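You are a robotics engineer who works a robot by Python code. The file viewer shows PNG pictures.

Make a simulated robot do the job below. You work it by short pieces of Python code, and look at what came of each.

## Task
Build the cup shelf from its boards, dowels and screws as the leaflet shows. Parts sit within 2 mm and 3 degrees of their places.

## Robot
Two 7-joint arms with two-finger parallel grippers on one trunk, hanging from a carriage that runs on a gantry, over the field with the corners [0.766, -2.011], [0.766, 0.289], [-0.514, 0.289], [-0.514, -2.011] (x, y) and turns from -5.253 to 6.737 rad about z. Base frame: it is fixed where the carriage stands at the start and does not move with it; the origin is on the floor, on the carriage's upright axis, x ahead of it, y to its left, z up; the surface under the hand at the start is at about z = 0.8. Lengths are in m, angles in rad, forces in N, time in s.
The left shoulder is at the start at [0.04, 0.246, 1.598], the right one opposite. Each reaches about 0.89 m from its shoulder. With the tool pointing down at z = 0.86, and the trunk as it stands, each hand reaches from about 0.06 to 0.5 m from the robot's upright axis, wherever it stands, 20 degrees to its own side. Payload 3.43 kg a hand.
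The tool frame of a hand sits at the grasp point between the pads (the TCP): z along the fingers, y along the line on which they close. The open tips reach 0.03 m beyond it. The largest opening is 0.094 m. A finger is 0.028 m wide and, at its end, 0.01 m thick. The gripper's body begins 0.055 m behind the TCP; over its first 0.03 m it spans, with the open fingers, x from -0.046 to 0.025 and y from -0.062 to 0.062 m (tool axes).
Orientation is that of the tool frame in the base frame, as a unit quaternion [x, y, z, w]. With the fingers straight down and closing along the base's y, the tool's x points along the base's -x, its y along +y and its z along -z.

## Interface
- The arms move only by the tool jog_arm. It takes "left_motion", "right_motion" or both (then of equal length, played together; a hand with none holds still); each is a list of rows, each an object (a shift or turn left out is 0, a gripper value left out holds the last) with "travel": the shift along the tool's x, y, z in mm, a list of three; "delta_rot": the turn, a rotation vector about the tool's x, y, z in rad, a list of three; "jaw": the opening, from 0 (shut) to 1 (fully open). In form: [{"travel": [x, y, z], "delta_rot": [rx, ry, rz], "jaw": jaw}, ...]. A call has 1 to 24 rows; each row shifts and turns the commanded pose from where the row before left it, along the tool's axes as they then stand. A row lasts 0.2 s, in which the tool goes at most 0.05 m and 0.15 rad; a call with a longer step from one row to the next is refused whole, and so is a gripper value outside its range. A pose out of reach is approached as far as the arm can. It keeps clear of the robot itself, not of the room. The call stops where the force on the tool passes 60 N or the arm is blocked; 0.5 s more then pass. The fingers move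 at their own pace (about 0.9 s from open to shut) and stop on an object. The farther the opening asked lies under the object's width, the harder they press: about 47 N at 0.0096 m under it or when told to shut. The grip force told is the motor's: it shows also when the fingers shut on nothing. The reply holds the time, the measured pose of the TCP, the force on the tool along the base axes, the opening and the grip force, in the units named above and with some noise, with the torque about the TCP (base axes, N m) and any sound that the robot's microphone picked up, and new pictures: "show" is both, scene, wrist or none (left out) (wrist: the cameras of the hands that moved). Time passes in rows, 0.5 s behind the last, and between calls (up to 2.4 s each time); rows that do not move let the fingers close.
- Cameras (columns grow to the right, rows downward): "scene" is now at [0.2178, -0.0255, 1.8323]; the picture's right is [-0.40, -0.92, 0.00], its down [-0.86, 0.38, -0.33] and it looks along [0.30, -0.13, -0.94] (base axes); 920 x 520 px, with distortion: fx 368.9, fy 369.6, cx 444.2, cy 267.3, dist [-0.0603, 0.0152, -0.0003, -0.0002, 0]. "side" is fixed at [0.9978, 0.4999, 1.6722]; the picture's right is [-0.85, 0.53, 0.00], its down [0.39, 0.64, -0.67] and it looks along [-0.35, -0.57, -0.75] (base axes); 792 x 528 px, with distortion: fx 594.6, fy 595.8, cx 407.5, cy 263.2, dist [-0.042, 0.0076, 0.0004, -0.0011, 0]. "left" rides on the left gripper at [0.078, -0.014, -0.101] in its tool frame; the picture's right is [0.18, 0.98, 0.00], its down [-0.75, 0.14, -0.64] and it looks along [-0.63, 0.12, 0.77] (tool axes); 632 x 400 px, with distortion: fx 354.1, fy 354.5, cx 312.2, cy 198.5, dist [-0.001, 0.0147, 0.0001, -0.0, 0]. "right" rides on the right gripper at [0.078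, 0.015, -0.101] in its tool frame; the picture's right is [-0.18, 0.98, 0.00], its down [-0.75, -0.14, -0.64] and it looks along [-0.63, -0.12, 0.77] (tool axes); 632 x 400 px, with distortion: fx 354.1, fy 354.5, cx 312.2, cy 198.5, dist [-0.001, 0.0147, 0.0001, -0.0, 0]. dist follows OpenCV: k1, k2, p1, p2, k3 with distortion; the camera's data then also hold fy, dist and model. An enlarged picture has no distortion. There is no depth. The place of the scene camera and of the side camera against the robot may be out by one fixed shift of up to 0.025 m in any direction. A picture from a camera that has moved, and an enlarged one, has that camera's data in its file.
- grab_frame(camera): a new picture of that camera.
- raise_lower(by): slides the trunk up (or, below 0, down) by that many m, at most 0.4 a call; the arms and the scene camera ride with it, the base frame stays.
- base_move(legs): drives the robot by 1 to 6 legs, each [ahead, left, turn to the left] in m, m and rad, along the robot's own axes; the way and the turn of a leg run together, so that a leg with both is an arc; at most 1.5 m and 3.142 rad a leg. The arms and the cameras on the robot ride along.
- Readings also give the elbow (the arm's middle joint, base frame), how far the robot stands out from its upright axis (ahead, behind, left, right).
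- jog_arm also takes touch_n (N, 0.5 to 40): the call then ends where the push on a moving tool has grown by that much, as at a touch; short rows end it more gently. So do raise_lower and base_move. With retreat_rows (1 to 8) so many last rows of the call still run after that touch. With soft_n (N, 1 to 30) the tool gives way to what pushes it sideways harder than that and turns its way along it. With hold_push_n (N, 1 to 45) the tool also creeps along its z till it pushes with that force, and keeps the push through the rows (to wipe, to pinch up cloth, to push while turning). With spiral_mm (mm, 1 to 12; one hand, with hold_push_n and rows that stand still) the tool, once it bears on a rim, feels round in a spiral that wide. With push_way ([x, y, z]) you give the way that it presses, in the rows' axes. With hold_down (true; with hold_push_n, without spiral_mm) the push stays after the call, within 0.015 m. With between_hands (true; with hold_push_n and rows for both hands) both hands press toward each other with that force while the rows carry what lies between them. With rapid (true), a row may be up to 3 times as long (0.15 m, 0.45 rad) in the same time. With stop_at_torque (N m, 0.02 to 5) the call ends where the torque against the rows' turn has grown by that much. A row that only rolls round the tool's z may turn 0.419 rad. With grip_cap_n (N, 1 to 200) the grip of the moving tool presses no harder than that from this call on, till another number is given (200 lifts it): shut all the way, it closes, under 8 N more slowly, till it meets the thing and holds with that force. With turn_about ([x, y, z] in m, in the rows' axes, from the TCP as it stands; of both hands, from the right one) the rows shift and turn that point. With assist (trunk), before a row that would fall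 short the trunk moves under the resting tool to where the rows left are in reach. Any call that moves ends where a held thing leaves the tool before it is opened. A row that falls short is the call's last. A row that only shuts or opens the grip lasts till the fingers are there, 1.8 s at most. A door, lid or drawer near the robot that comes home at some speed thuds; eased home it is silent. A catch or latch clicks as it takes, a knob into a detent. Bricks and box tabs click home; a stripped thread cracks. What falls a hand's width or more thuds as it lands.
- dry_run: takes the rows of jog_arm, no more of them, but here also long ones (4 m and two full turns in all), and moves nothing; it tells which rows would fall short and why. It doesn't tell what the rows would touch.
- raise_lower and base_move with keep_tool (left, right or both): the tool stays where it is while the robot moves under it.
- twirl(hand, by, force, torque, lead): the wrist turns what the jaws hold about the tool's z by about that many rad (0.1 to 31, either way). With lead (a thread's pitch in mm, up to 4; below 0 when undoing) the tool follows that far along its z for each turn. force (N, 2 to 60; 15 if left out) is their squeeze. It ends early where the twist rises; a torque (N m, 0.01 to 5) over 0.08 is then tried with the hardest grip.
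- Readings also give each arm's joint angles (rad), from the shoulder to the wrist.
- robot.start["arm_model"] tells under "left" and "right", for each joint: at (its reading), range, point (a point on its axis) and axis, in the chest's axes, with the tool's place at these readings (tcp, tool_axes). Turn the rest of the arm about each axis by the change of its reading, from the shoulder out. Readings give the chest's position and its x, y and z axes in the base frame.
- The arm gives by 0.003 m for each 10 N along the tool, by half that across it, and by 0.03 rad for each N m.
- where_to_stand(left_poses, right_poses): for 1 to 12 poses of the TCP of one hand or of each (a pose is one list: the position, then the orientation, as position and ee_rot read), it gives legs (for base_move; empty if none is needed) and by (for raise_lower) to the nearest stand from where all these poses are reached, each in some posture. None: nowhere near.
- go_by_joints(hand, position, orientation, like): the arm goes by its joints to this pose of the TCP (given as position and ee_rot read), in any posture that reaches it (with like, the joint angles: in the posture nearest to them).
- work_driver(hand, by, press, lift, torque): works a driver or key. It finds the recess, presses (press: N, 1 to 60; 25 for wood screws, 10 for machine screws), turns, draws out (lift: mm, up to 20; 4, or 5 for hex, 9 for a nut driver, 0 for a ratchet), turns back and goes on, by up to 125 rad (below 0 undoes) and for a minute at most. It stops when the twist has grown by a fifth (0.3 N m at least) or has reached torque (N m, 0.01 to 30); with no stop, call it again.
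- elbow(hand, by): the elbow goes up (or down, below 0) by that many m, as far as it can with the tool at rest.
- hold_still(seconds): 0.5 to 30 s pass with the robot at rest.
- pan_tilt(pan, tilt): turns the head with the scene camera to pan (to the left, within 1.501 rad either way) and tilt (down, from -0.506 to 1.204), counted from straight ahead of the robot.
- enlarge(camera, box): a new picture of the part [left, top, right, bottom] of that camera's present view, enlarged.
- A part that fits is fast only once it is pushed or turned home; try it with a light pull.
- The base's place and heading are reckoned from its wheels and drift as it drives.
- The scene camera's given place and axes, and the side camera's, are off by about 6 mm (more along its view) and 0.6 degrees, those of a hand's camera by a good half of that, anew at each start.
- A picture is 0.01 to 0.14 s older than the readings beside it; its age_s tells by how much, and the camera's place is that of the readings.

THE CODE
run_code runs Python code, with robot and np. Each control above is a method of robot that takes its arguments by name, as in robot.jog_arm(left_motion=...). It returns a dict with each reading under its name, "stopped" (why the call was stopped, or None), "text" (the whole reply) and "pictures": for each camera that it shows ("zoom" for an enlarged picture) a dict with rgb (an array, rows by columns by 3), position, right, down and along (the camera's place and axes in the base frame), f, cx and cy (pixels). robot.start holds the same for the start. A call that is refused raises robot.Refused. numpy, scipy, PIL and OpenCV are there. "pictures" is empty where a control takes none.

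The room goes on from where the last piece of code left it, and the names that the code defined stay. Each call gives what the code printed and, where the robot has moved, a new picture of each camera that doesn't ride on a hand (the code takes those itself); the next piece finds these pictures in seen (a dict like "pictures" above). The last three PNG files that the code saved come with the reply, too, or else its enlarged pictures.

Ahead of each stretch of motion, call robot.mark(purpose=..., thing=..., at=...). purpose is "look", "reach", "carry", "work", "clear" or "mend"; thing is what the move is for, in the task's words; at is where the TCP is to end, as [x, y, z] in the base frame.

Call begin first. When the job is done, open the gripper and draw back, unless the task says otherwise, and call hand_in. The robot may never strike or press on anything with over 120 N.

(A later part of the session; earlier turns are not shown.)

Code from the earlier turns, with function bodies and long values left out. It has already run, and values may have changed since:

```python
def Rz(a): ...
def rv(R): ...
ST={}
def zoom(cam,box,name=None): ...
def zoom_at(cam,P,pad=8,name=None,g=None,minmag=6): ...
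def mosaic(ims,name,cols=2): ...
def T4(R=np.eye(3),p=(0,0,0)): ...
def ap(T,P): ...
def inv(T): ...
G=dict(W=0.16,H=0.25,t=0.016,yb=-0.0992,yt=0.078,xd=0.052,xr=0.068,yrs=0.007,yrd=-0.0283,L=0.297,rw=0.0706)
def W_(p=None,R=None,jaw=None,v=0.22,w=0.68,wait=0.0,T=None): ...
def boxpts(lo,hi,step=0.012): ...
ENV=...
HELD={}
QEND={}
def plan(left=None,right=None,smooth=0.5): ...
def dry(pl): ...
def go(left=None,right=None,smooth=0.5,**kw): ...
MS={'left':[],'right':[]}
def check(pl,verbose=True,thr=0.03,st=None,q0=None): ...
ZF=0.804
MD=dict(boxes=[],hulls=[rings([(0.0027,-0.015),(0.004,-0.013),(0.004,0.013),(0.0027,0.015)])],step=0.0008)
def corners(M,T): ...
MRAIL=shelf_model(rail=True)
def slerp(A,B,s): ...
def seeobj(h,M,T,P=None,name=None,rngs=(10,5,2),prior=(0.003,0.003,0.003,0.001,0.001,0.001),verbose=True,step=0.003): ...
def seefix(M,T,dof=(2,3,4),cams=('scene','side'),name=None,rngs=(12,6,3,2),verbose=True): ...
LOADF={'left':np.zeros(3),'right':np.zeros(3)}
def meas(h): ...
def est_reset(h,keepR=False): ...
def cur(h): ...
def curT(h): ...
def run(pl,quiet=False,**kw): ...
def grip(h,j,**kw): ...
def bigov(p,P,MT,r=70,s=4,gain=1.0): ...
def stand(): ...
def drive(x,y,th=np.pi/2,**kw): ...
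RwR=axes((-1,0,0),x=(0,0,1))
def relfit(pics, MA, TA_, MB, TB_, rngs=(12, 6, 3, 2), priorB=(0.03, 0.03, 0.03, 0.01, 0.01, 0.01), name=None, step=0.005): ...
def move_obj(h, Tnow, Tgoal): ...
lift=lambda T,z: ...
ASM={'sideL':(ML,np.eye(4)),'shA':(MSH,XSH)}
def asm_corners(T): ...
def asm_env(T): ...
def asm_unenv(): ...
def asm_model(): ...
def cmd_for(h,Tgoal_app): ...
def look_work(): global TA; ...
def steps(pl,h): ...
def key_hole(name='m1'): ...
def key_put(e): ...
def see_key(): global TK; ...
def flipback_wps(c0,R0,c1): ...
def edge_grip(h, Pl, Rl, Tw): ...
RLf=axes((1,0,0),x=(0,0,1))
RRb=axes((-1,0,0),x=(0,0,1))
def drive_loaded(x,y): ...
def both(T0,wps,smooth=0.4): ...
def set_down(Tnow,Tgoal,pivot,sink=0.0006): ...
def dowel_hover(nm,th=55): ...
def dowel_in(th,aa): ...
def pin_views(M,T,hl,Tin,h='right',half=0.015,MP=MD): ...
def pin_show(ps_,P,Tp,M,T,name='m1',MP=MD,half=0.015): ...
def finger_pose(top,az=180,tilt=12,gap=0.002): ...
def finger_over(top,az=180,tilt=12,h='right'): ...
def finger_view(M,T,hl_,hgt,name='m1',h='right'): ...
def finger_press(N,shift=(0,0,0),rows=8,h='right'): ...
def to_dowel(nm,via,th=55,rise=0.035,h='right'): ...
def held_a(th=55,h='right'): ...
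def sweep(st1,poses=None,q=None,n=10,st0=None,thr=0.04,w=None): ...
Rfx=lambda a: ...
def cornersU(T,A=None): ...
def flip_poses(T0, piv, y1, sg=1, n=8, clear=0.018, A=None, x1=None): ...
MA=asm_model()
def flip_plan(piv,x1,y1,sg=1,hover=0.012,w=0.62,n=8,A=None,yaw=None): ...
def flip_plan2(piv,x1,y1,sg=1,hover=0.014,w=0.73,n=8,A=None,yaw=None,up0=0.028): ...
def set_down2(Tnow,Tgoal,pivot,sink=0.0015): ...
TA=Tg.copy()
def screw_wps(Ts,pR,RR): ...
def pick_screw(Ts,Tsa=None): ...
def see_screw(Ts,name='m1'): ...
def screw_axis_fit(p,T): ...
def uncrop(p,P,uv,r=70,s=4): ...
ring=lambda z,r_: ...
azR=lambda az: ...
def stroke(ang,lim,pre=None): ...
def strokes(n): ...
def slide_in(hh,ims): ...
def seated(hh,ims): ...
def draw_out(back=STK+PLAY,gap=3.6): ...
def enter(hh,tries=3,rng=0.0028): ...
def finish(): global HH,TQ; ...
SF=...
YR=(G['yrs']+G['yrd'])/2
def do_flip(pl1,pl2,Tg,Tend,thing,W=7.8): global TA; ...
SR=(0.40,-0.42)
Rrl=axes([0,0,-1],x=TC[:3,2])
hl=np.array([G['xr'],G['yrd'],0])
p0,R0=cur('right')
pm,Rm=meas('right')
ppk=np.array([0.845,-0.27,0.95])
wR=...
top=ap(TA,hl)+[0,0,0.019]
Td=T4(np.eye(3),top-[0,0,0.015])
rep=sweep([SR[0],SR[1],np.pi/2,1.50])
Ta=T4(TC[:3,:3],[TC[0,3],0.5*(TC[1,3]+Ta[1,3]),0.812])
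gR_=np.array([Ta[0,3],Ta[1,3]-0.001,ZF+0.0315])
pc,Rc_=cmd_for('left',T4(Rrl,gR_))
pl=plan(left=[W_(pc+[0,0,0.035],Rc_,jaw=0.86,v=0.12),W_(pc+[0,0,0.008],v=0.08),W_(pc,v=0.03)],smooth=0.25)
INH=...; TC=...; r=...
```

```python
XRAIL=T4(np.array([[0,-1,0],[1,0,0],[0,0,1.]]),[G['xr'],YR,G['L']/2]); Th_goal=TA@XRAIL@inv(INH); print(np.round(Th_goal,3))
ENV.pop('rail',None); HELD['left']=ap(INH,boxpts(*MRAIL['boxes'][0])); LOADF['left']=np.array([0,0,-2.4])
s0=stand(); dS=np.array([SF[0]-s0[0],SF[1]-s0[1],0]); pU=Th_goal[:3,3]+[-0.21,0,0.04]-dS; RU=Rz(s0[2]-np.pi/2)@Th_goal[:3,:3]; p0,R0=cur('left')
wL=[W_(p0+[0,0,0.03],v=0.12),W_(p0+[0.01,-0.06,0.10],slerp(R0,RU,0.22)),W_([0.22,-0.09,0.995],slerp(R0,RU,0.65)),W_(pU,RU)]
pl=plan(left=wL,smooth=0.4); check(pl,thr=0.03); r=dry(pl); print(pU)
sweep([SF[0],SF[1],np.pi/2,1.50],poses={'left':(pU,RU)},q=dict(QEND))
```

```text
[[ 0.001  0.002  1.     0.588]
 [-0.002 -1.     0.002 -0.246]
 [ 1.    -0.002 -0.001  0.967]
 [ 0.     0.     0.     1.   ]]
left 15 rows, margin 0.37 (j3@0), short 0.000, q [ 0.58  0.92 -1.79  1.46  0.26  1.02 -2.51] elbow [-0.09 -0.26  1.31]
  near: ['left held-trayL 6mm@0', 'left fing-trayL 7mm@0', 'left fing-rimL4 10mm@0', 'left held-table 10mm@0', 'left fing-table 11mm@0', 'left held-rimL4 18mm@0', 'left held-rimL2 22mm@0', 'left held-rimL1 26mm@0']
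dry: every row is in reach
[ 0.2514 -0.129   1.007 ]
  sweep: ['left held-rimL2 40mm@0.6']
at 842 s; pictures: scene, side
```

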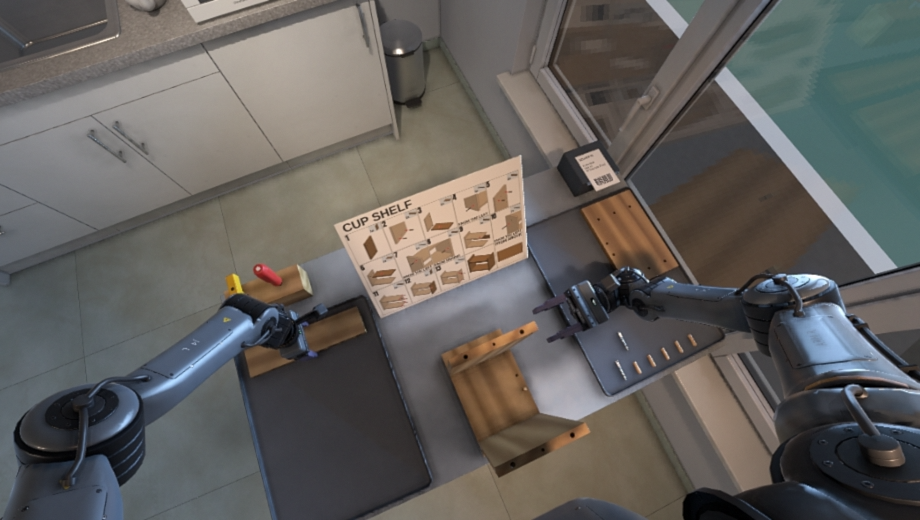

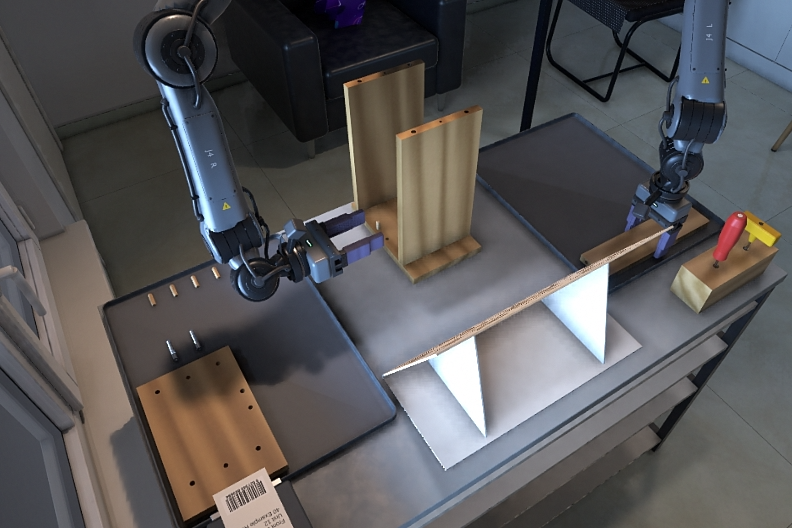

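```python
robot.mark(purpose='carry',thing='rail',at=[float(v) for v in Th_goal[:3,3]]); r=run(pl)
if not r['stopped']:
    rep=sweep([SF[0],SF[1],np.pi/2,1.50])
    if all(v[0]>0.02 for v in rep.values()):
        r=drive(*SF); look_work(); Tm=seefix(MRAIL,curT('left')@INH,dof=range(6),name='n1'); INH2=inv(curT('left'))@Tm; print(np.round(1000*(INH2-INH)[:3,3],1),np.round(1000*rv(INH2[:3,:3]@INH[:3,:3].T)))
        Trl=TA@XRAIL; p1,R1=move_obj('left',Tm,lift(Trl,0.0235)); pW=np.array([0.738,-0.252,0.925])
        pl=plan(left=[W_(p1+[-0.12,0,0.014],R1),W_(p1+[-0.01,0,0.012],v=0.15),W_(p1+[0,0,0.006],v=0.06),W_(p1,v=0.03)],right=[W_(pW,RwR,v=0.1)],smooth=0.3); check(pl,thr=0.025); r=dry(pl)
```

```text
left p [ 0.2519 -0.1298  1.0069] F [0.5, 0.1, -2.8] T [0.01, 0.01, -0.01] w 0.0698 gf 47 q [ 0.61  0.91 -1.85  1.46  0.32  1.01 -2.48] | off mm [ 0.4 -0.9 -0.1] mrad [ 3. -1. -5.]
   ['time: 845.6'] chest z 1.5019
  sweep: ['left held-rimL2 39mm@0.6']
left p [ 0.3797 -0.2446  1.0072] F [-0.1, 0.2, -1.5] T [0.02, 0.04, -0.02] w 0.0698 gf 47 q [ 0.61  0.91 -1.85  1.46  0.32  1.01 -2.48] | off mm [0. 0. 0.] mrad [0. 0. 0.]
right p [ 0.8379 -0.2708  0.9508] F [0.0, 0.4, 0.3] T [-0.01, 0.0, 0.0] w 0.0562 gf 0 q [ 0.36  0.89 -1.6   0.95  0.35  1.51 -2.46] | off mm [0. 0. 0.] mrad [0. 0. 0.]
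   ['time: 847.4'] chest z 1.5017
   stand [ 0.5266 -0.5312  1.5672  1.5017]
   scene 107 pts, median |e| 0.14 px
   side 153 pts, median |e| 0.20 px
  pose [ 0.4034 -0.245   1.0047] euler zyx deg [89.82 -0.42 -0.07]
[-0.7  0.5  0.6] [-3.  2.  4.]
left 10 rows, margin 0.50 (j7@4), short 0.000, q [ 0.58  0.5  -1.84  1.38  0.31  0.67 -2.49] elbow [ 0.15 -0.33  1.24]
right 10 rows, margin 0.52 (j6@0), short 0.000, q [ 0.41  0.73 -1.72  0.96  0.46  1.33 -2.38] elbow [ 0.98 -0.39  1.25]
  near: ['left held-dowR 6mm@9', 'left body-shB 18mm@4', 'left body-shA 19mm@8', 'left held-sideL 24mm@9']
dry: every row is in reach
at 847 s; pictures: scene, side, n1.png
```

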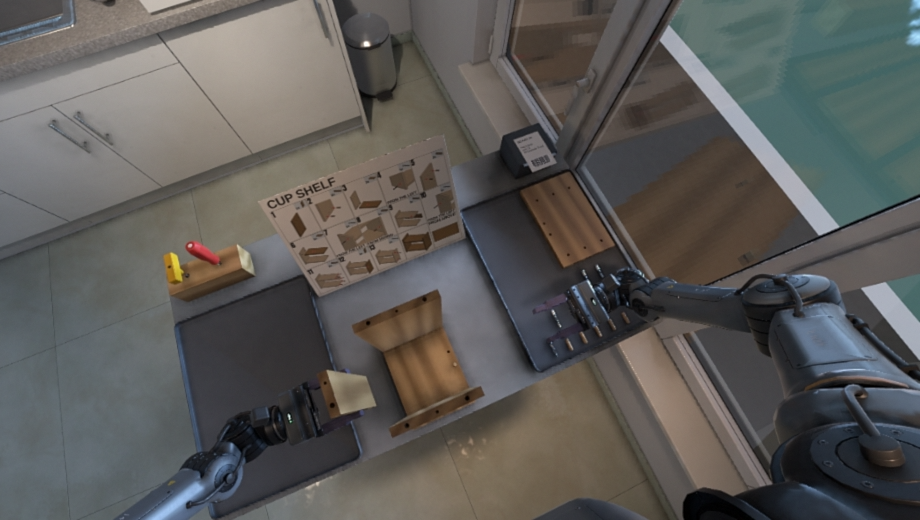

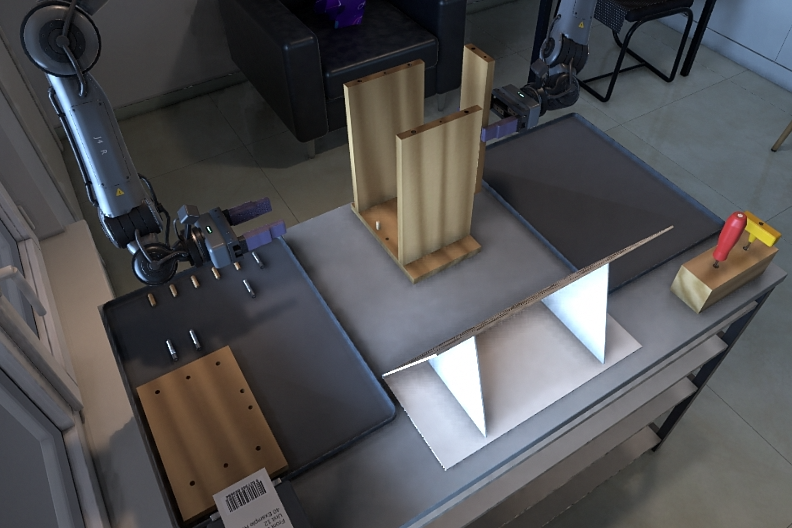

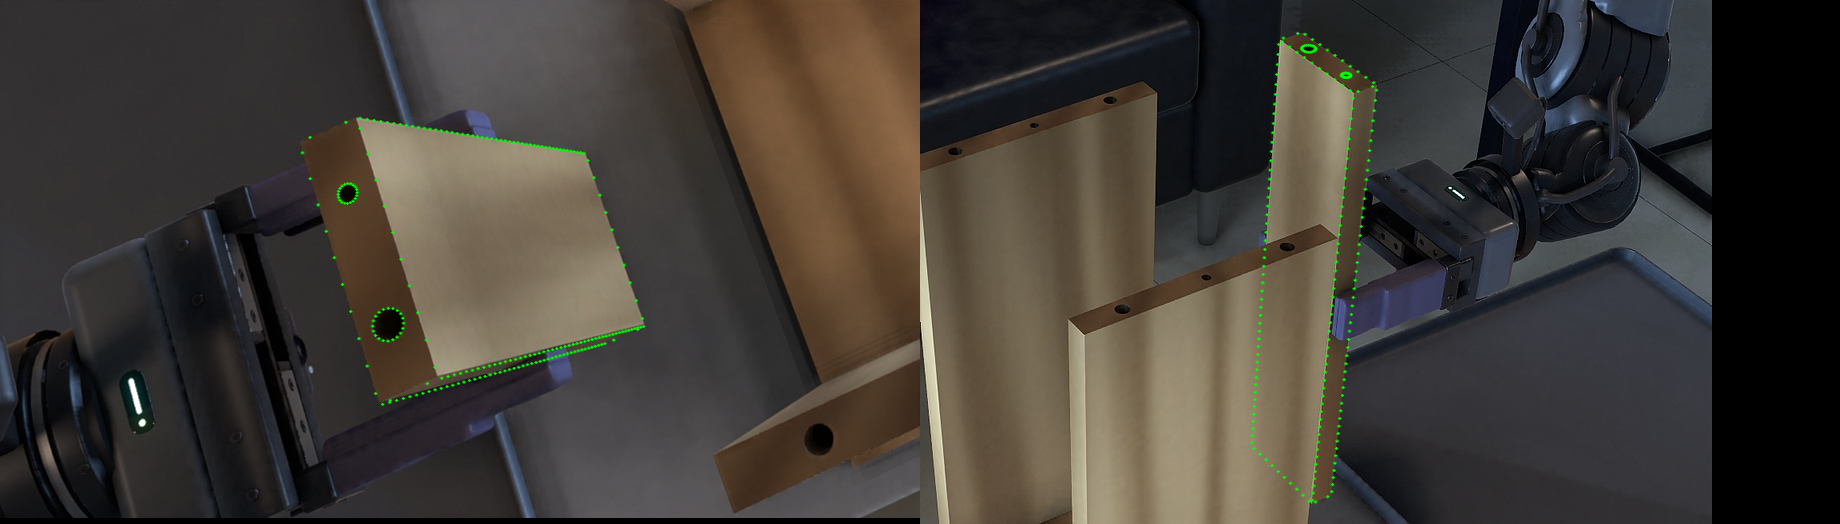

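```python
r=run(pl); look_work(); Trl=TA@XRAIL
def rail_views(Tb):
    P=ap(TA,[[0.05,-0.05,0],[0.08,0.03,0.04],[0.05,0.03,0.04],[0.08,-0.05,0]])
    return [zoom_at('side',np.vstack([corners(MRAIL,Tb),asm_corners(TA)]),5),zoom_at('side',P,8),zoom_at('scene',np.vstack([corners(MRAIL,Tb),P]),30),zoom('right',[110,0,520,260])]
def rail_report(Tm):
    Pq=[[-0.01765,0,-0.1485],[0.01765,0,-0.1485],[0,0,0.1485]]; E=ap(Tm,Pq)-ap(TA@XRAIL,Pq); print('dowel hole, screw hole, top off mm',np.round(1000*E,2).tolist(),'turn deg',np.round(np.rad2deg(rv(Tm[:3,:3]@(TA@XRAIL)[:3,:3].T)),2))
Tm=relfit(rail_views(lift(Trl,0.0235)),MA,TA,MRAIL,lift(Trl,0.0235),name='n1',rngs=(10,5,2)); rail_report(Tm)
```

```text
left p [ 0.5871 -0.2466  0.9915] F [0.0, 0.1, -1.6] T [-0.02, 0.06, 0.03] w 0.0698 gf 47 q [ 0.57  0.5  -1.81  1.39  0.28  0.67 -2.51] | off mm [-0.  -0.9  0.3] mrad [-1.  3. -1.]
right p [ 0.7367 -0.2515  0.9237] F [0.4, 0.0, -0.3] T [0.02, 0.0, 0.0] w 0.0562 gf 0 q [ 0.41  0.74 -1.68  0.96  0.36  1.33 -2.46] | off mm [-1.3  0.5 -1.3] mrad [-1.  1. -4.]
   ['time: 850.2'] chest z 1.5017
   side 694:0.15 203:0.14 | side 232:0.29 63:0.45 | scene 291:0.26 119:0.20 | right 286:0.08 34:0.07
dowel hole, screw hole, top off mm [[-0.49, 0.45, 24.43], [-0.39, 0.45, 24.45], [0.5, 0.25, 24.44]] turn deg [ 0.04  0.18 -0.16]
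at 850 s; pictures: scene, side, n1.png
```

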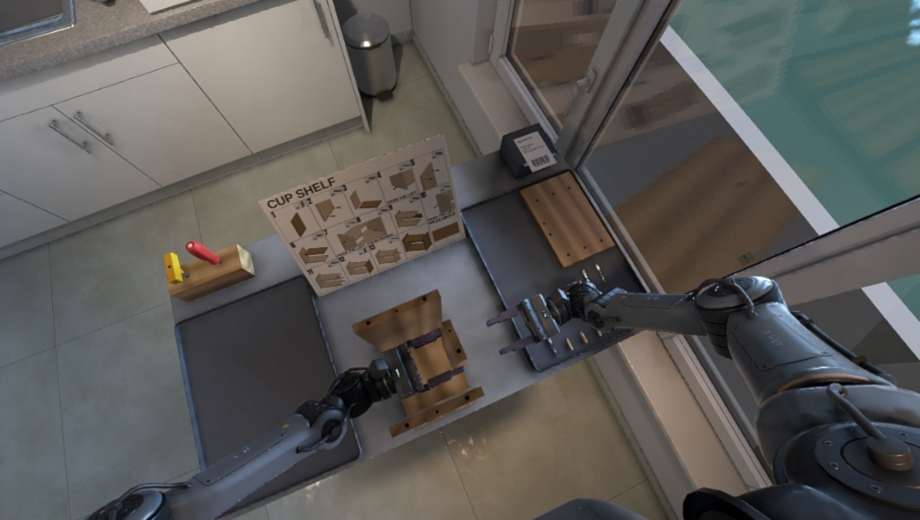

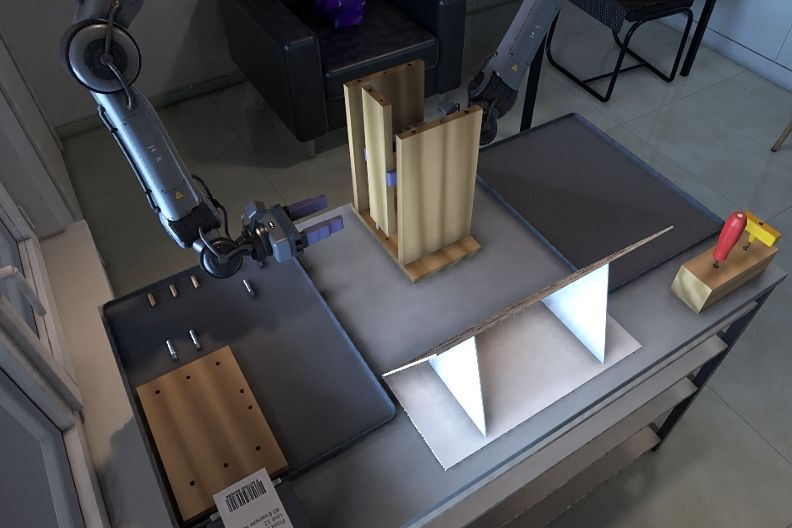

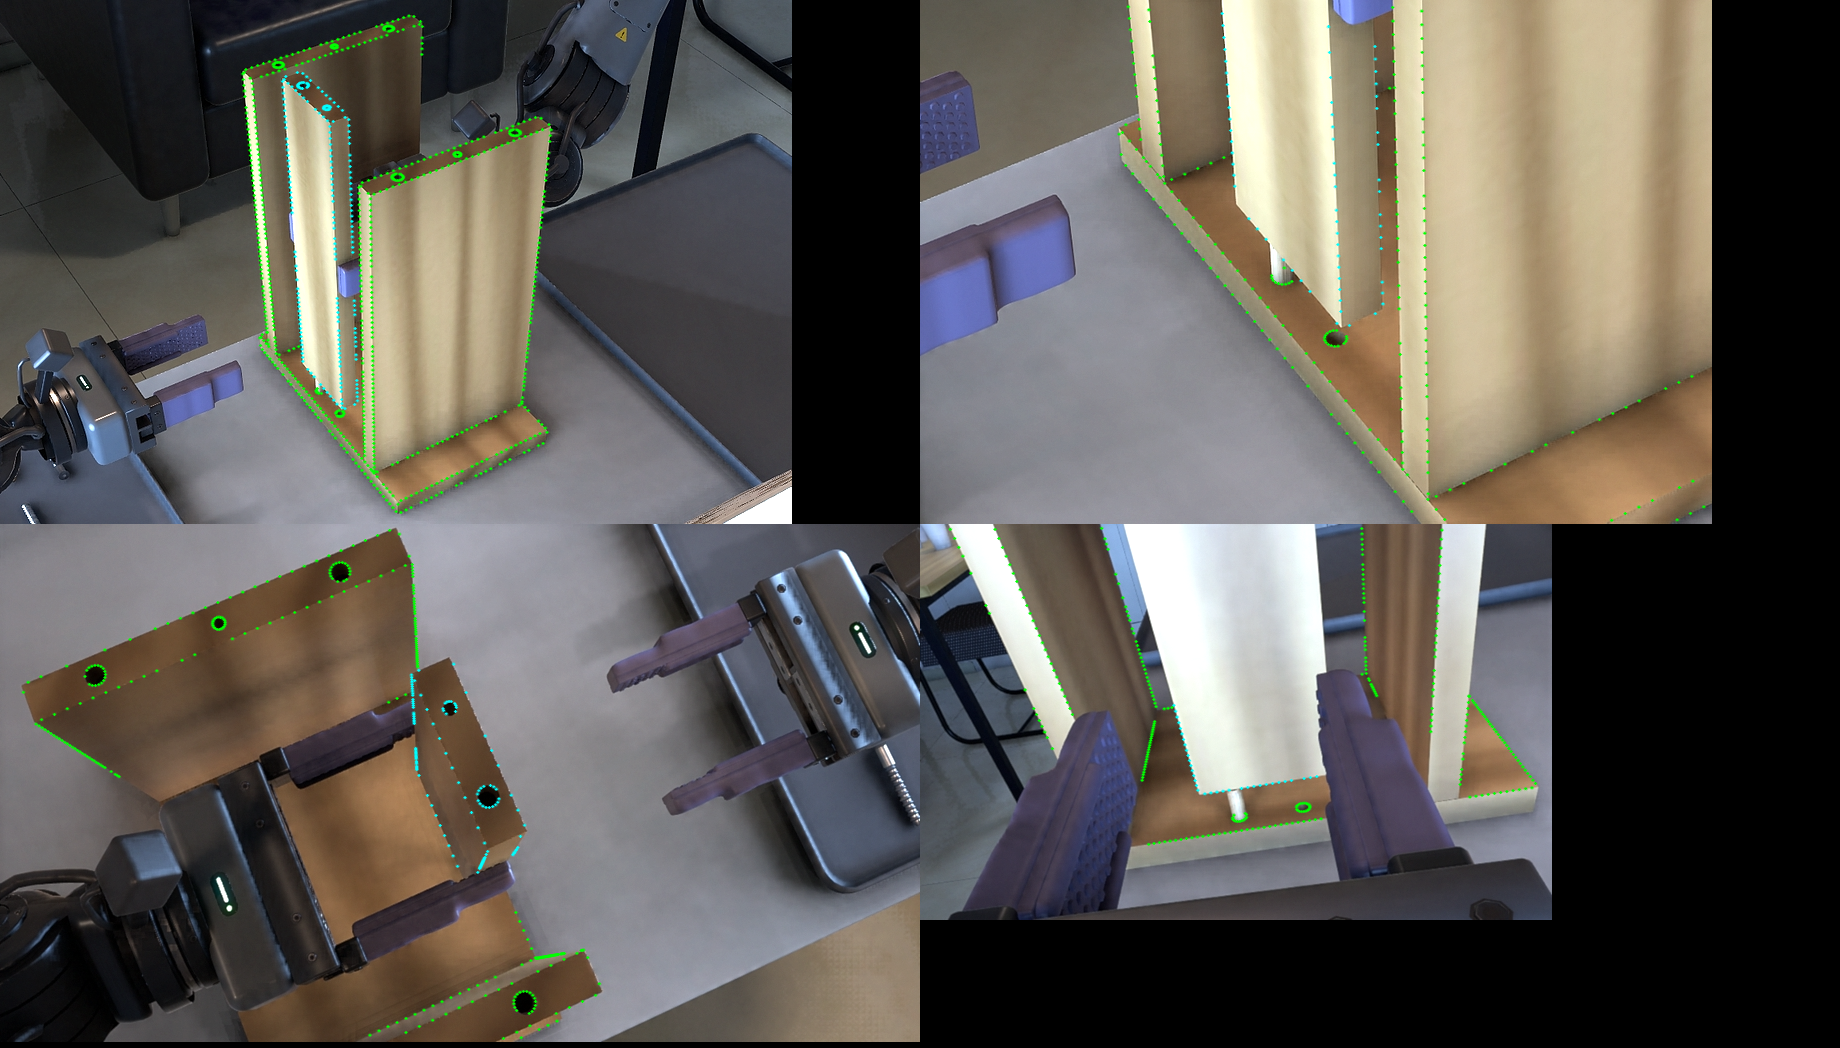

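```python
p1,R1=move_obj('left',Tm,lift(Trl,0.021))
robot.mark(purpose='work',thing='rail',at=[float(v) for v in p1-[0,0,0.021]])
r=go(left=[W_(p1,R1,v=0.012,w=0.1),W_(wait=0.2),W_(p1-[0,0,0.0165],v=0.012)],smooth=0.1,touch_n=24)
look_work(); Trl=TA@XRAIL; g0=np.clip((meas('left')[0]-p1)[2]+0.021,0,0.021)
Tm=relfit(rail_views(lift(Trl,g0)),MA,TA,MRAIL,lift(Trl,g0),name='n1',rngs=(10,5,2)); rail_report(Tm)
```

```text
left p [ 0.5867 -0.2449  0.9773] F [-3.8, -1.2, 15.1] T [-0.13, 0.23, -0.03] w 0.0699 gf 47 q [ 0.55  0.47 -1.8   1.31  0.29  0.72 -2.5 ] | off mm [-0.4  1.7  6. ] mrad [-3. -4. -2.]
   ['time: 852.5'] chest z 1.5018
   side 668:0.14 200:0.16 | side 204:0.24 62:0.52 | scene 277:0.27 127:0.16 | right 278:0.10 37:0.07
dowel hole, screw hole, top off mm [[-0.07, 0.87, 10.93], [0.11, 0.87, 10.84], [-0.1, 1.61, 10.89]] turn deg [-0.14 -0.02 -0.28]
at 852 s; pictures: scene, side, n1.png
```

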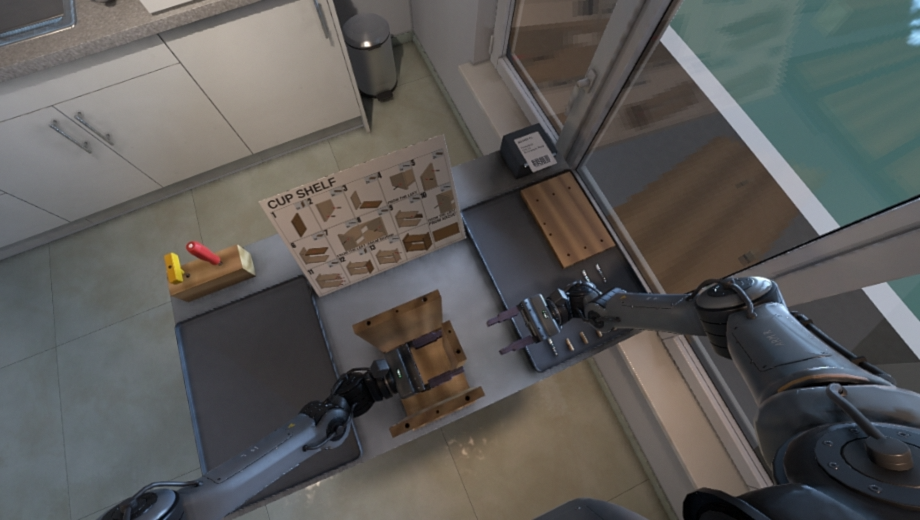

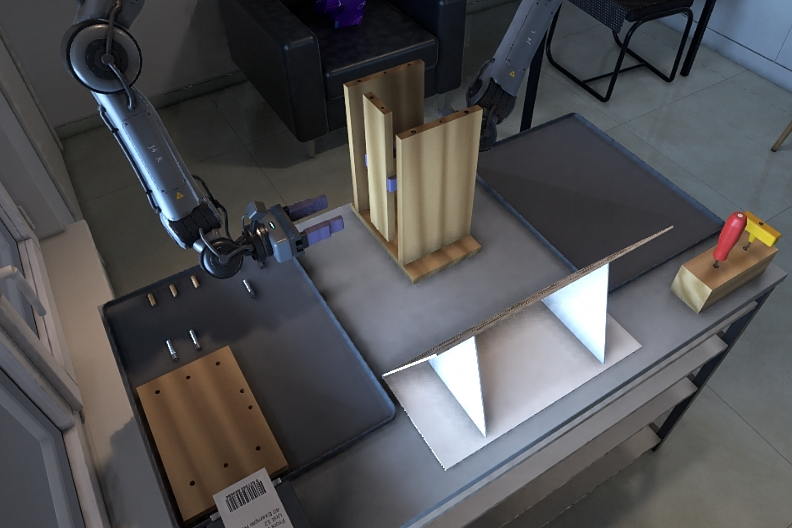

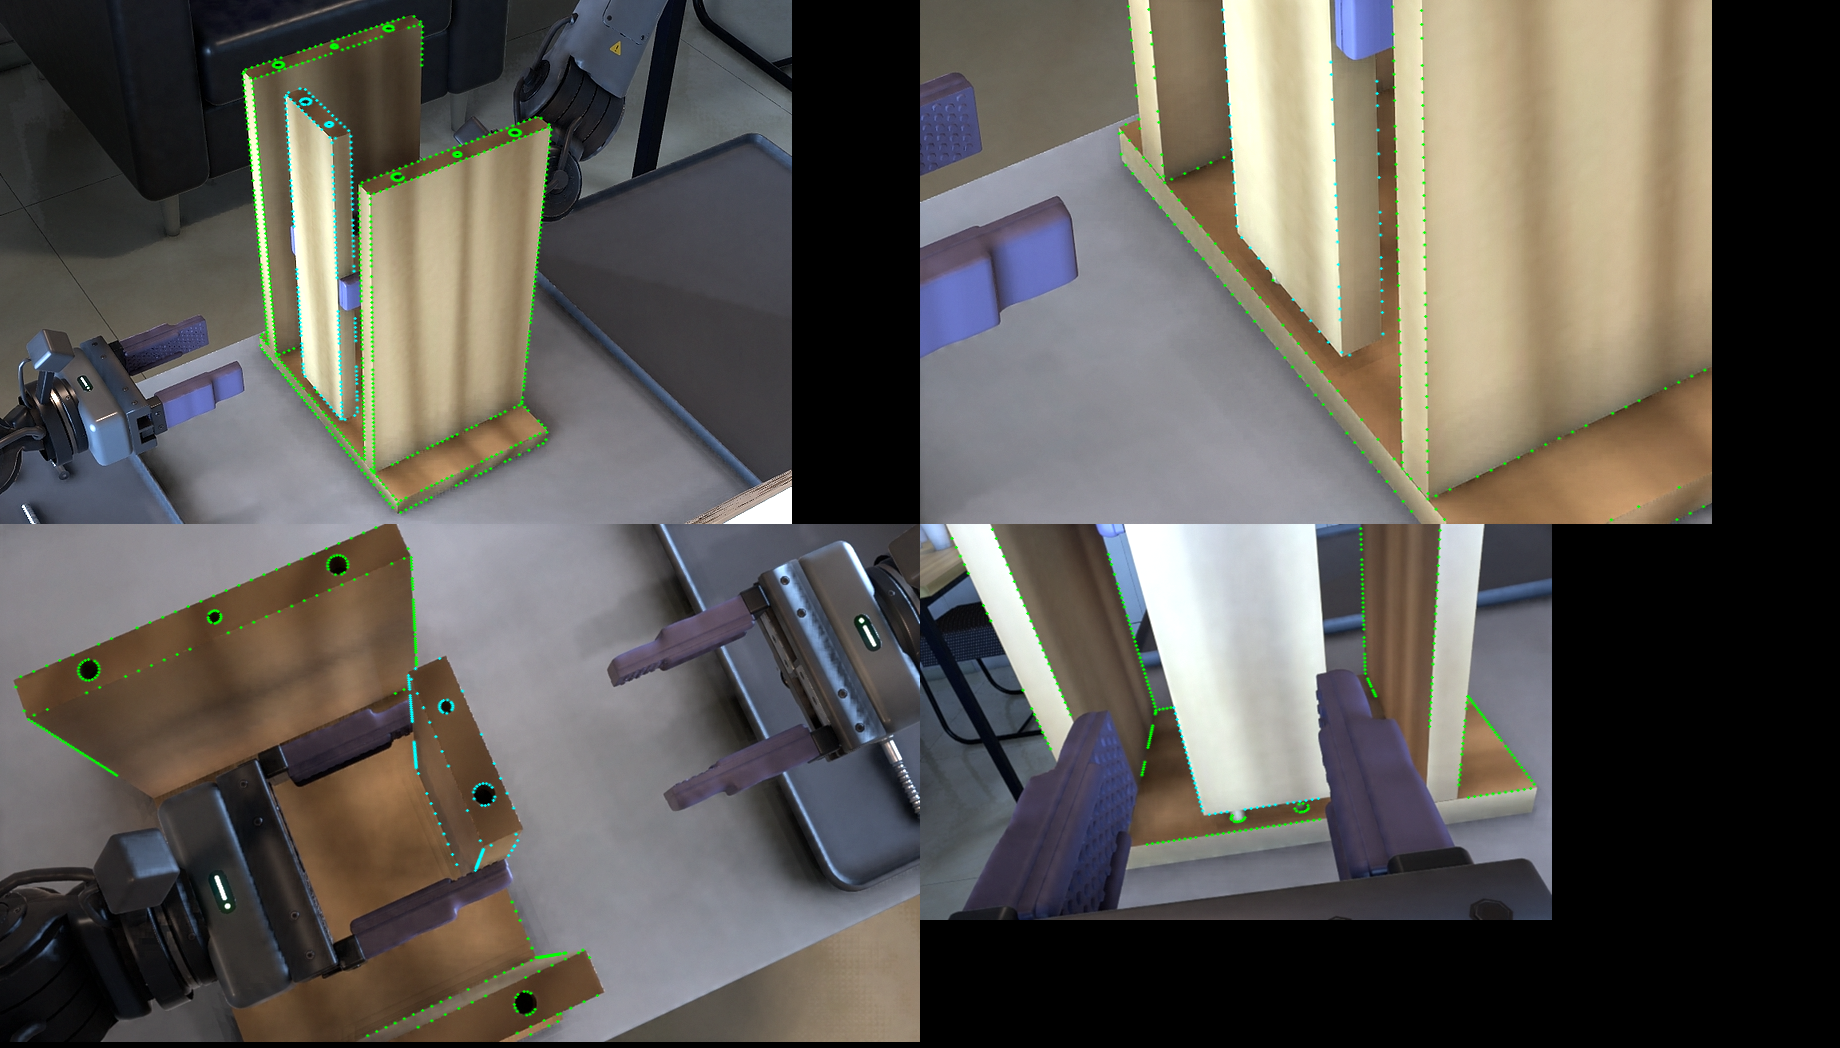

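```python
LOADF['left']=np.zeros(3); p0,R0=cur('left')
r=go(left=[W_(p0+[-0.0022,-0.0008,-0.0165],v=0.014)],smooth=0.1)
look_work(); Trl=TA@XRAIL; g0=np.clip((meas('left')[0]-p1)[2]+0.021,0,0.021)
Tm=relfit(rail_views(lift(Trl,g0)),MA,TA,MRAIL,lift(Trl,g0),rngs=(10,5,2)); rail_report(Tm)
```

```text
left p [ 0.587  -0.2453  0.9683] F [-3.2, -2.1, 33.1] T [-0.25, -0.38, -0.04] w 0.0699 gf 47 q [ 0.52  0.44 -1.78  1.23  0.3   0.79 -2.5 ] | off mm [ 2.1  2.1 13.6] mrad [ -2. -36.  -6.]
   ['time: 853.9'] chest z 1.5019
   side 656:0.14 207:0.18 | side 202:0.23 69:0.51 | scene 278:0.26 122:0.21 | right 252:0.11 39:0.07
dowel hole, screw hole, top off mm [[-0.07, 0.83, 2.5], [0.13, 0.83, 2.37], [0.23, 1.96, 2.43]] turn deg [-0.22  0.04 -0.33]
at 854 s; pictures: scene, side, 2307_zoom.png, 2309_zoom.png, 2310_zoom.png
```

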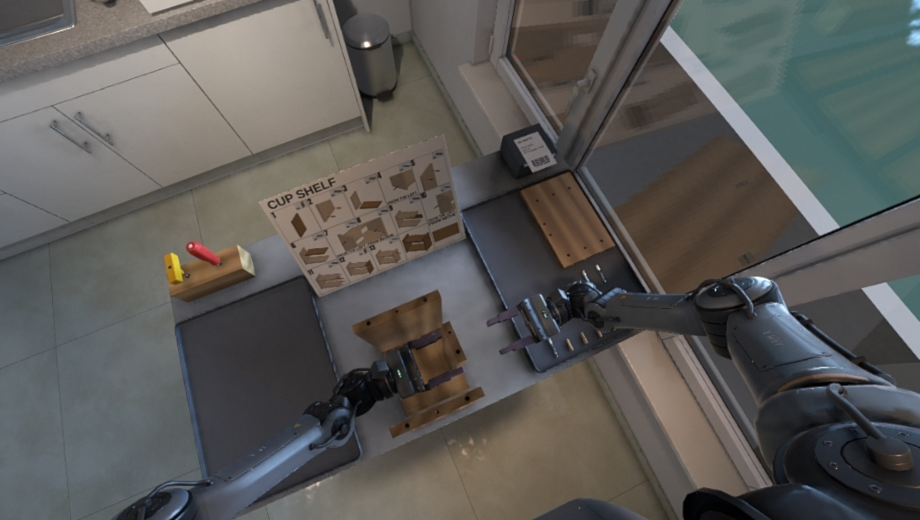

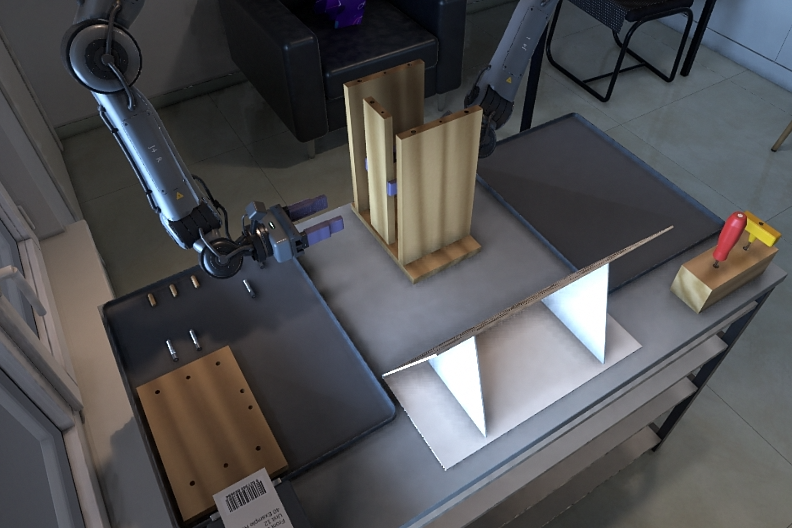

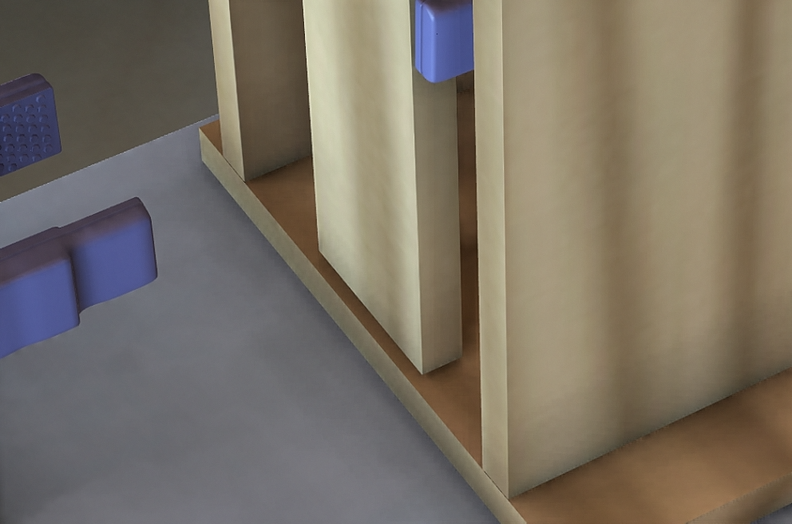

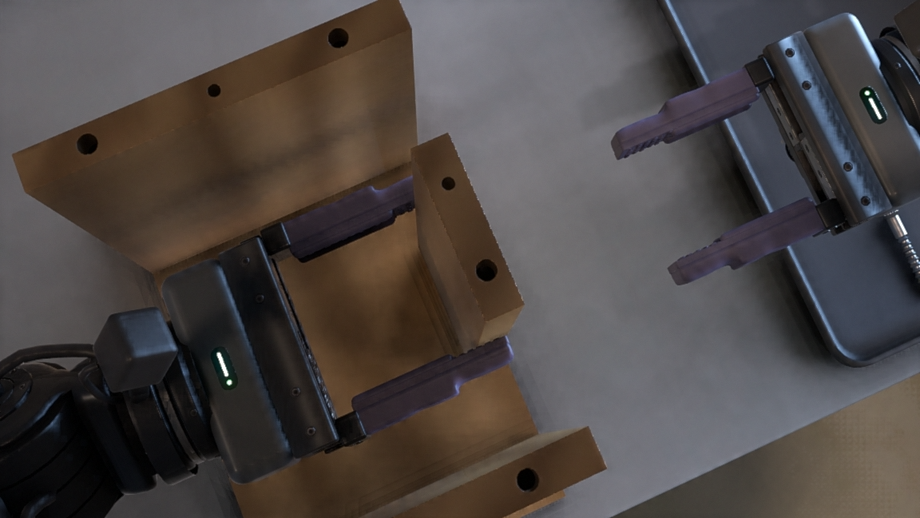

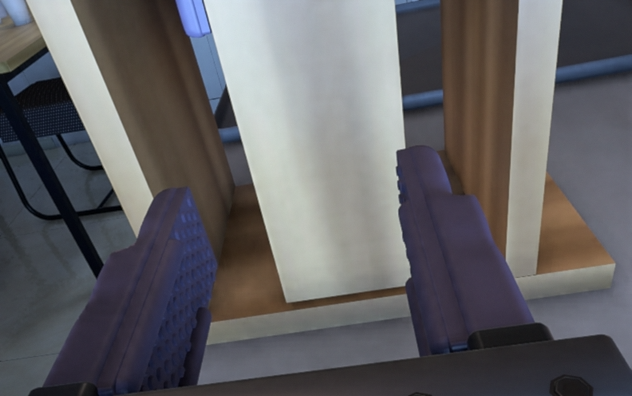

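```python
p0,R0=cur('left')
r=go(left=[W_(p0+[-0.001,-0.0008,-0.0075],v=0.012)],smooth=0.1)
look_work(); Trl=TA@XRAIL
pics=rail_views(Trl); Tm=relfit(pics,MA,TA,MRAIL,lift(Trl,0.0005),rngs=(6,4,2)); rail_report(Tm)
P=[ap(TA,[0.076,0.0246,0])]; mosaic([bigov(zoom_at('side',P,5),P,[],r=110,s=3,gain=1.3),zoom_at('right',ap(TA,[[0.076,-0.05,0],[0.076,0.02,0]]),10)],'n1')
```

```text
left p [ 0.5877 -0.2453  0.9644] F [-3.7, -0.8, 43.6] T [-0.29, -0.91, 0.01] w 0.0699 gf 46 q [ 0.5   0.41 -1.77  1.18  0.32  0.84 -2.49] | off mm [ 3.7  3.  17.2] mrad [ -1. -62.  -8.]
   ['time: 855.1'] chest z 1.5016
   side 670:0.14 189:0.17 | side 203:0.26 45:0.43 | scene 285:0.34 119:0.16 | right 252:0.08 24:0.05
dowel hole, screw hole, top off mm [[0.09, 0.88, 0.03], [0.34, 0.88, -0.02], [1.23, 1.28, 0.0]] turn deg [-0.08  0.19 -0.41]
at 855 s; pictures: scene, side, n1.png
```

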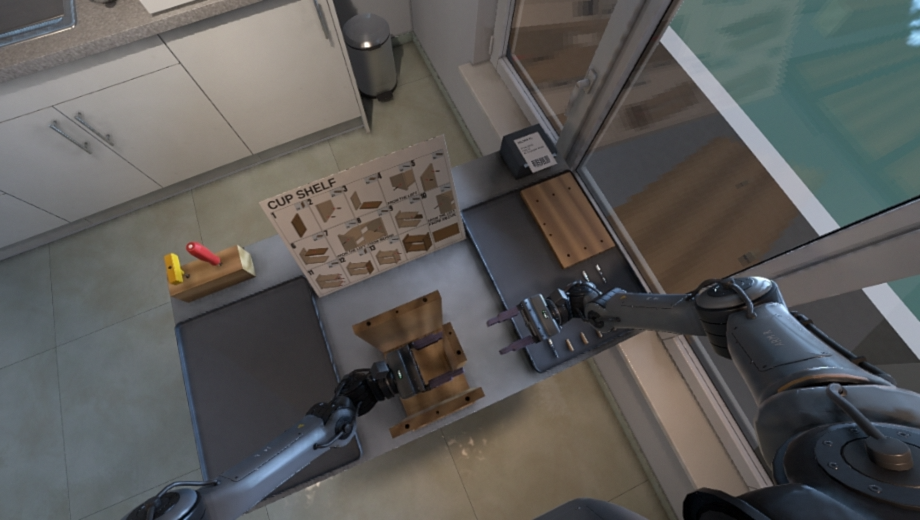

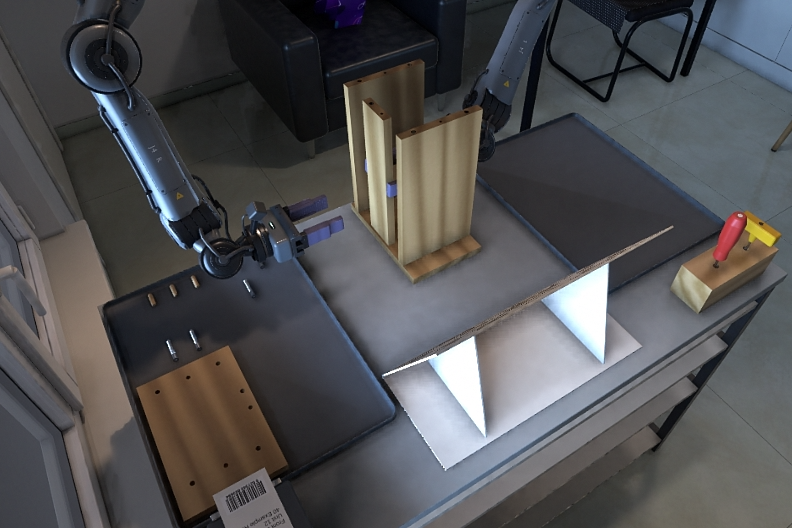

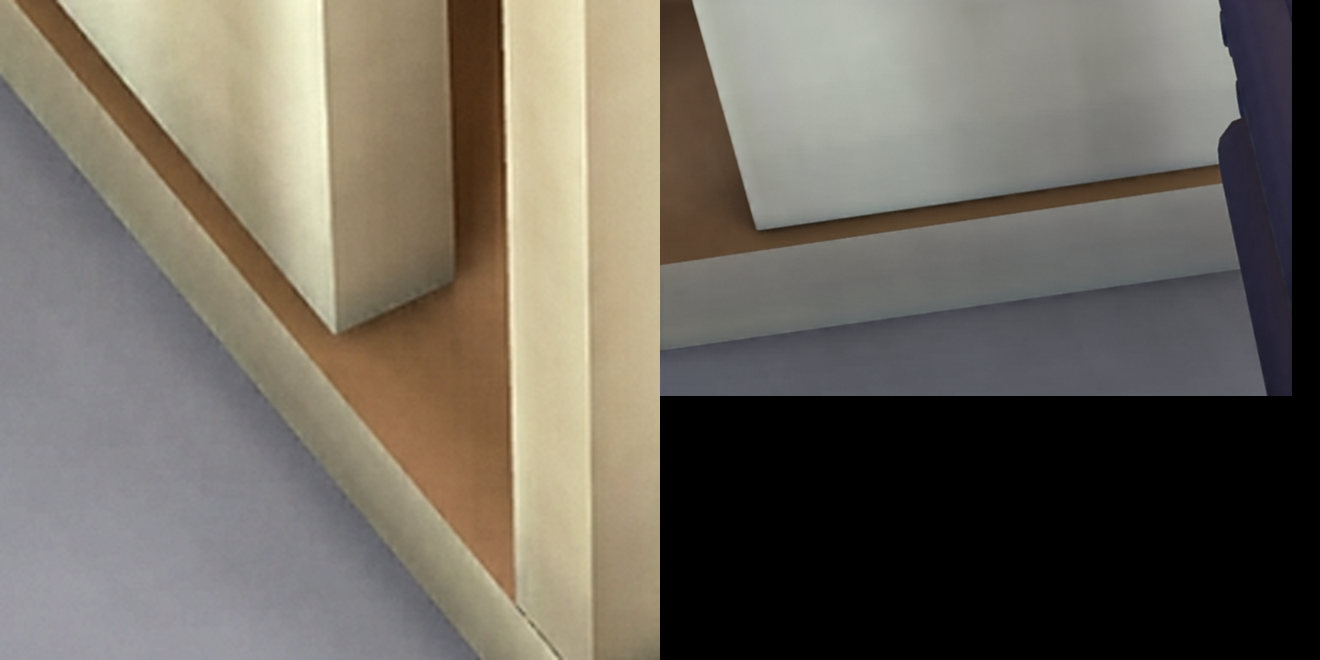

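```python
ASM['rail']=(MRAIL,XRAIL); MA=asm_model(); ASMU=dict(ASM); HELD.pop('left',None); ENV.pop('dowR',None); asm_env(TA)
HLu=T4(RLf,[-0.044,G['yb'],0.108]); HRu=T4(RRb,[0.036,G['yt'],0.108])
p0,R0=cur('left'); pu=p0+[0.003,0.002,0.0155]; gL=ap(TA,HLu[:3,3]); RgL=TA[:3,:3]@RLf; gR=ap(TA,HRu[:3,3]); RgR=TA[:3,:3]@RRb; pr,Rr=cur('right')
wL=[W_(pu,v=0.035),W_(jaw=0.95,wait=0.5),W_([gL[0]-0.095,pu[1],pu[2]],RgL),W_(gL+[-0.10,0.03,0],jaw=0.5),W_(gL+[-0.085,0,0]),W_(gL,v=0.12)]
wR=[W_(wait=1.5),W_([gR[0]+0.125,gR[1]-0.02,gR[2]],RgR,jaw=0.45,v=0.12),W_(gR+[0.085,0,0],v=0.12),W_(gR,v=0.1)]
pl=plan(left=wL,right=wR,smooth=0.3); check(pl,thr=0.02); r=dry(pl)
```

```text
left 19 rows, margin 0.46 (j7@15), short 0.000, q [ 0.42  0.58 -1.94  1.25  0.5   0.87 -2.54] elbow [ 0.12 -0.38  1.22]
right 19 rows, margin 0.55 (j7@0), short 0.000, q [ 0.55  0.38 -1.75  0.76  0.42  1.17 -2.27] elbow [ 0.87 -0.33  1.22]
  near: ['left fing-rail -2mm@0', 'right body-shB 11mm@18', 'right fing-shB 13mm@14', 'right body-rail 15mm@18', 'right fing-rail 15mm@15', 'left fing-shA 15mm@13', 'left body-shA 16mm@0', 'left body-shB 19mm@6', 'left fing-shB 19mm@7']
dry: every row is in reach
at 855 s; pictures: scene, side
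```

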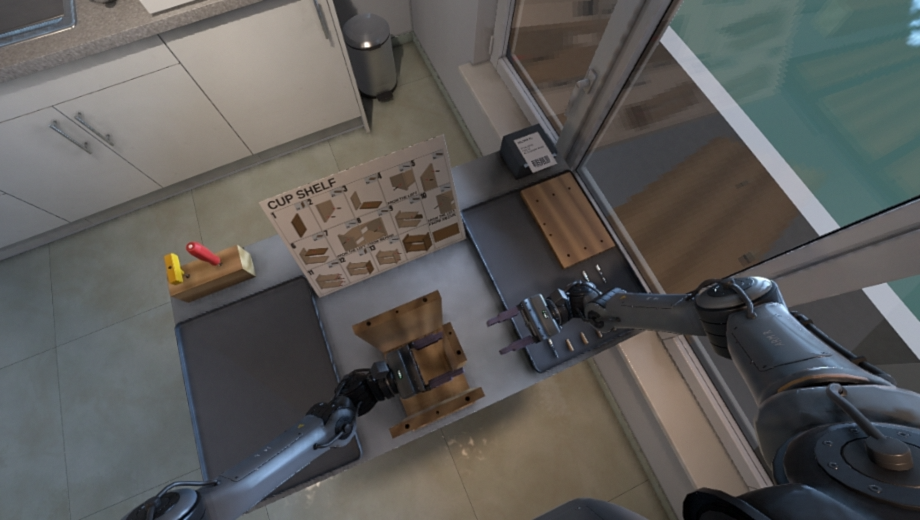

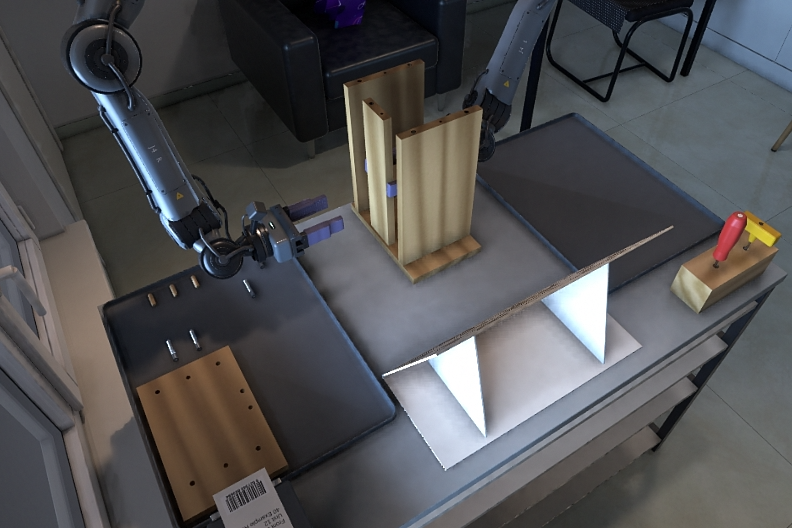

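```python
robot.mark(purpose='reach',thing='shelves (to turn the work over)',at=[float(v) for v in gL]); r=run(pl)
for h in MS: est_reset(h)
MU=dict(ASM); MU.pop('rail'); _A=ASM; ASM=MU; MAU=asm_model(); ASM=_A
TA=seefix(MAU,TA,dof=range(6),verbose=False); asm_env(TA); Trl=TA@XRAIL
Tm=relfit(rail_views(Trl)[:3],MAU,TA,MRAIL,Trl,rngs=(6,4,2)); rail_report(Tm)
if not r['stopped']:
    r=go(left=edge_grip('left',HLu[:3,3],RLf,TA),right=edge_grip('right',HRu[:3,3],RRb,TA),smooth=0.1,grip_cap_n=200)
    for h in MS: est_reset(h)
    look_work()
    for h in MS: print(h,np.round(1000*(inv(TA)@curT(h))[:3,3],1))
    piv=np.mean([(inv(TA)@curT(h))[:3,3] for h in MS],0); piv[0]=0
    asm_unenv(); pl1,pl2,Tg,Tend,ok=flip_plan2(piv,0.49,-0.14,sg=1,yaw=0.0); print(ok,np.round(Tg,3))
```

```text
left p [ 0.5001 -0.3354  0.9248] F [-0.1, 0.0, 0.5] T [0.0, -0.03, -0.02] w 0.0473 gf 0 q [ 0.39  0.58 -1.86  1.25  0.4   0.88 -2.6 ] | off mm [ 0.8 -0.5  0.1] mrad [-4. -3. -2.]
right p [ 0.5783 -0.1573  0.925 ] F [-0.1, 0.6, 0.0] T [-0.01, -0.01, 0.05] w 0.0421 gf 0 q [ 0.55  0.39 -1.7   0.78  0.29  1.18 -2.37] | off mm [-0.4  0.2  0.2] mrad [-2.  0.  1.]
   ['time: 859.2'] chest z 1.5017
   side 524:0.14 144:0.17 | side 50:0.40 9:0.30 | scene 330:0.18 184:0.18
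dowel hole, screw hole, top off mm [[0.29, 1.24, 0.21], [0.27, 1.24, 0.31], [0.01, 0.34, 0.26]] turn deg [ 0.17 -0.05  0.03]
left off centre mm -0.5 mrad [4. 3. 2.]
right off centre mm -0.3 mrad [ 2.  0. -1.]
left p [ 0.5002 -0.3351  0.9246] F [-2.8, 0.5, 2.4] T [-0.13, 0.11, -0.51] w 0.0202 gf 46 q [ 0.39  0.58 -1.86  1.25  0.4   0.88 -2.6 ] | off mm [ 0.1  0.  -0.3] mrad [ 4. -2.  1.]
right p [ 0.5784 -0.1574  0.9252] F [-0.7, 1.1, -0.1] T [0.12, 1.0, 0.15] w 0.0201 gf 47 q [ 0.55  0.4  -1.7   0.78  0.29  1.18 -2.37] | off mm [0.2 0.1 0.2] mrad [-1. -0.  1.]
   ['time: 860.4'] chest z 1.5017
left [-42.5 -99.7 106.9]
right [ 36.   77.7 108.4]
24 rows; lowest mm [28, 27, 28, 28, 27, 28, 28, 27, 30, 36, 48, 62, 73, 47, 32, 27, 27, 27, 26, 27, 24, 17, 14, 14] {} max step 0.145 rad 30 mm
left 28 rows, margin 0.40 (j7@2), short 0.000, q [ 0.7   0.42 -1.34  0.75 -0.58  1.19  0.25] elbow [ 0.17 -0.28  1.26]
right 28 rows, margin 0.64 (j7@0), short 0.000, q [ 0.15  0.51 -0.88  1.36 -0.79  0.66 -0.01] elbow [ 0.92 -0.43  1.2 ]
  near: ['right cam-table 30mm@18']
dry: every row is in reach
True [[ 1.     0.     0.     0.49 ]
 [ 0.    -1.     0.    -0.151]
 [ 0.     0.    -1.     1.097]
 [ 0.     0.     0.     1.   ]]
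at 860 s; pictures: scene, side, 2346_zoom.png, 2351_zoom.png, 2353_zoom.png
```

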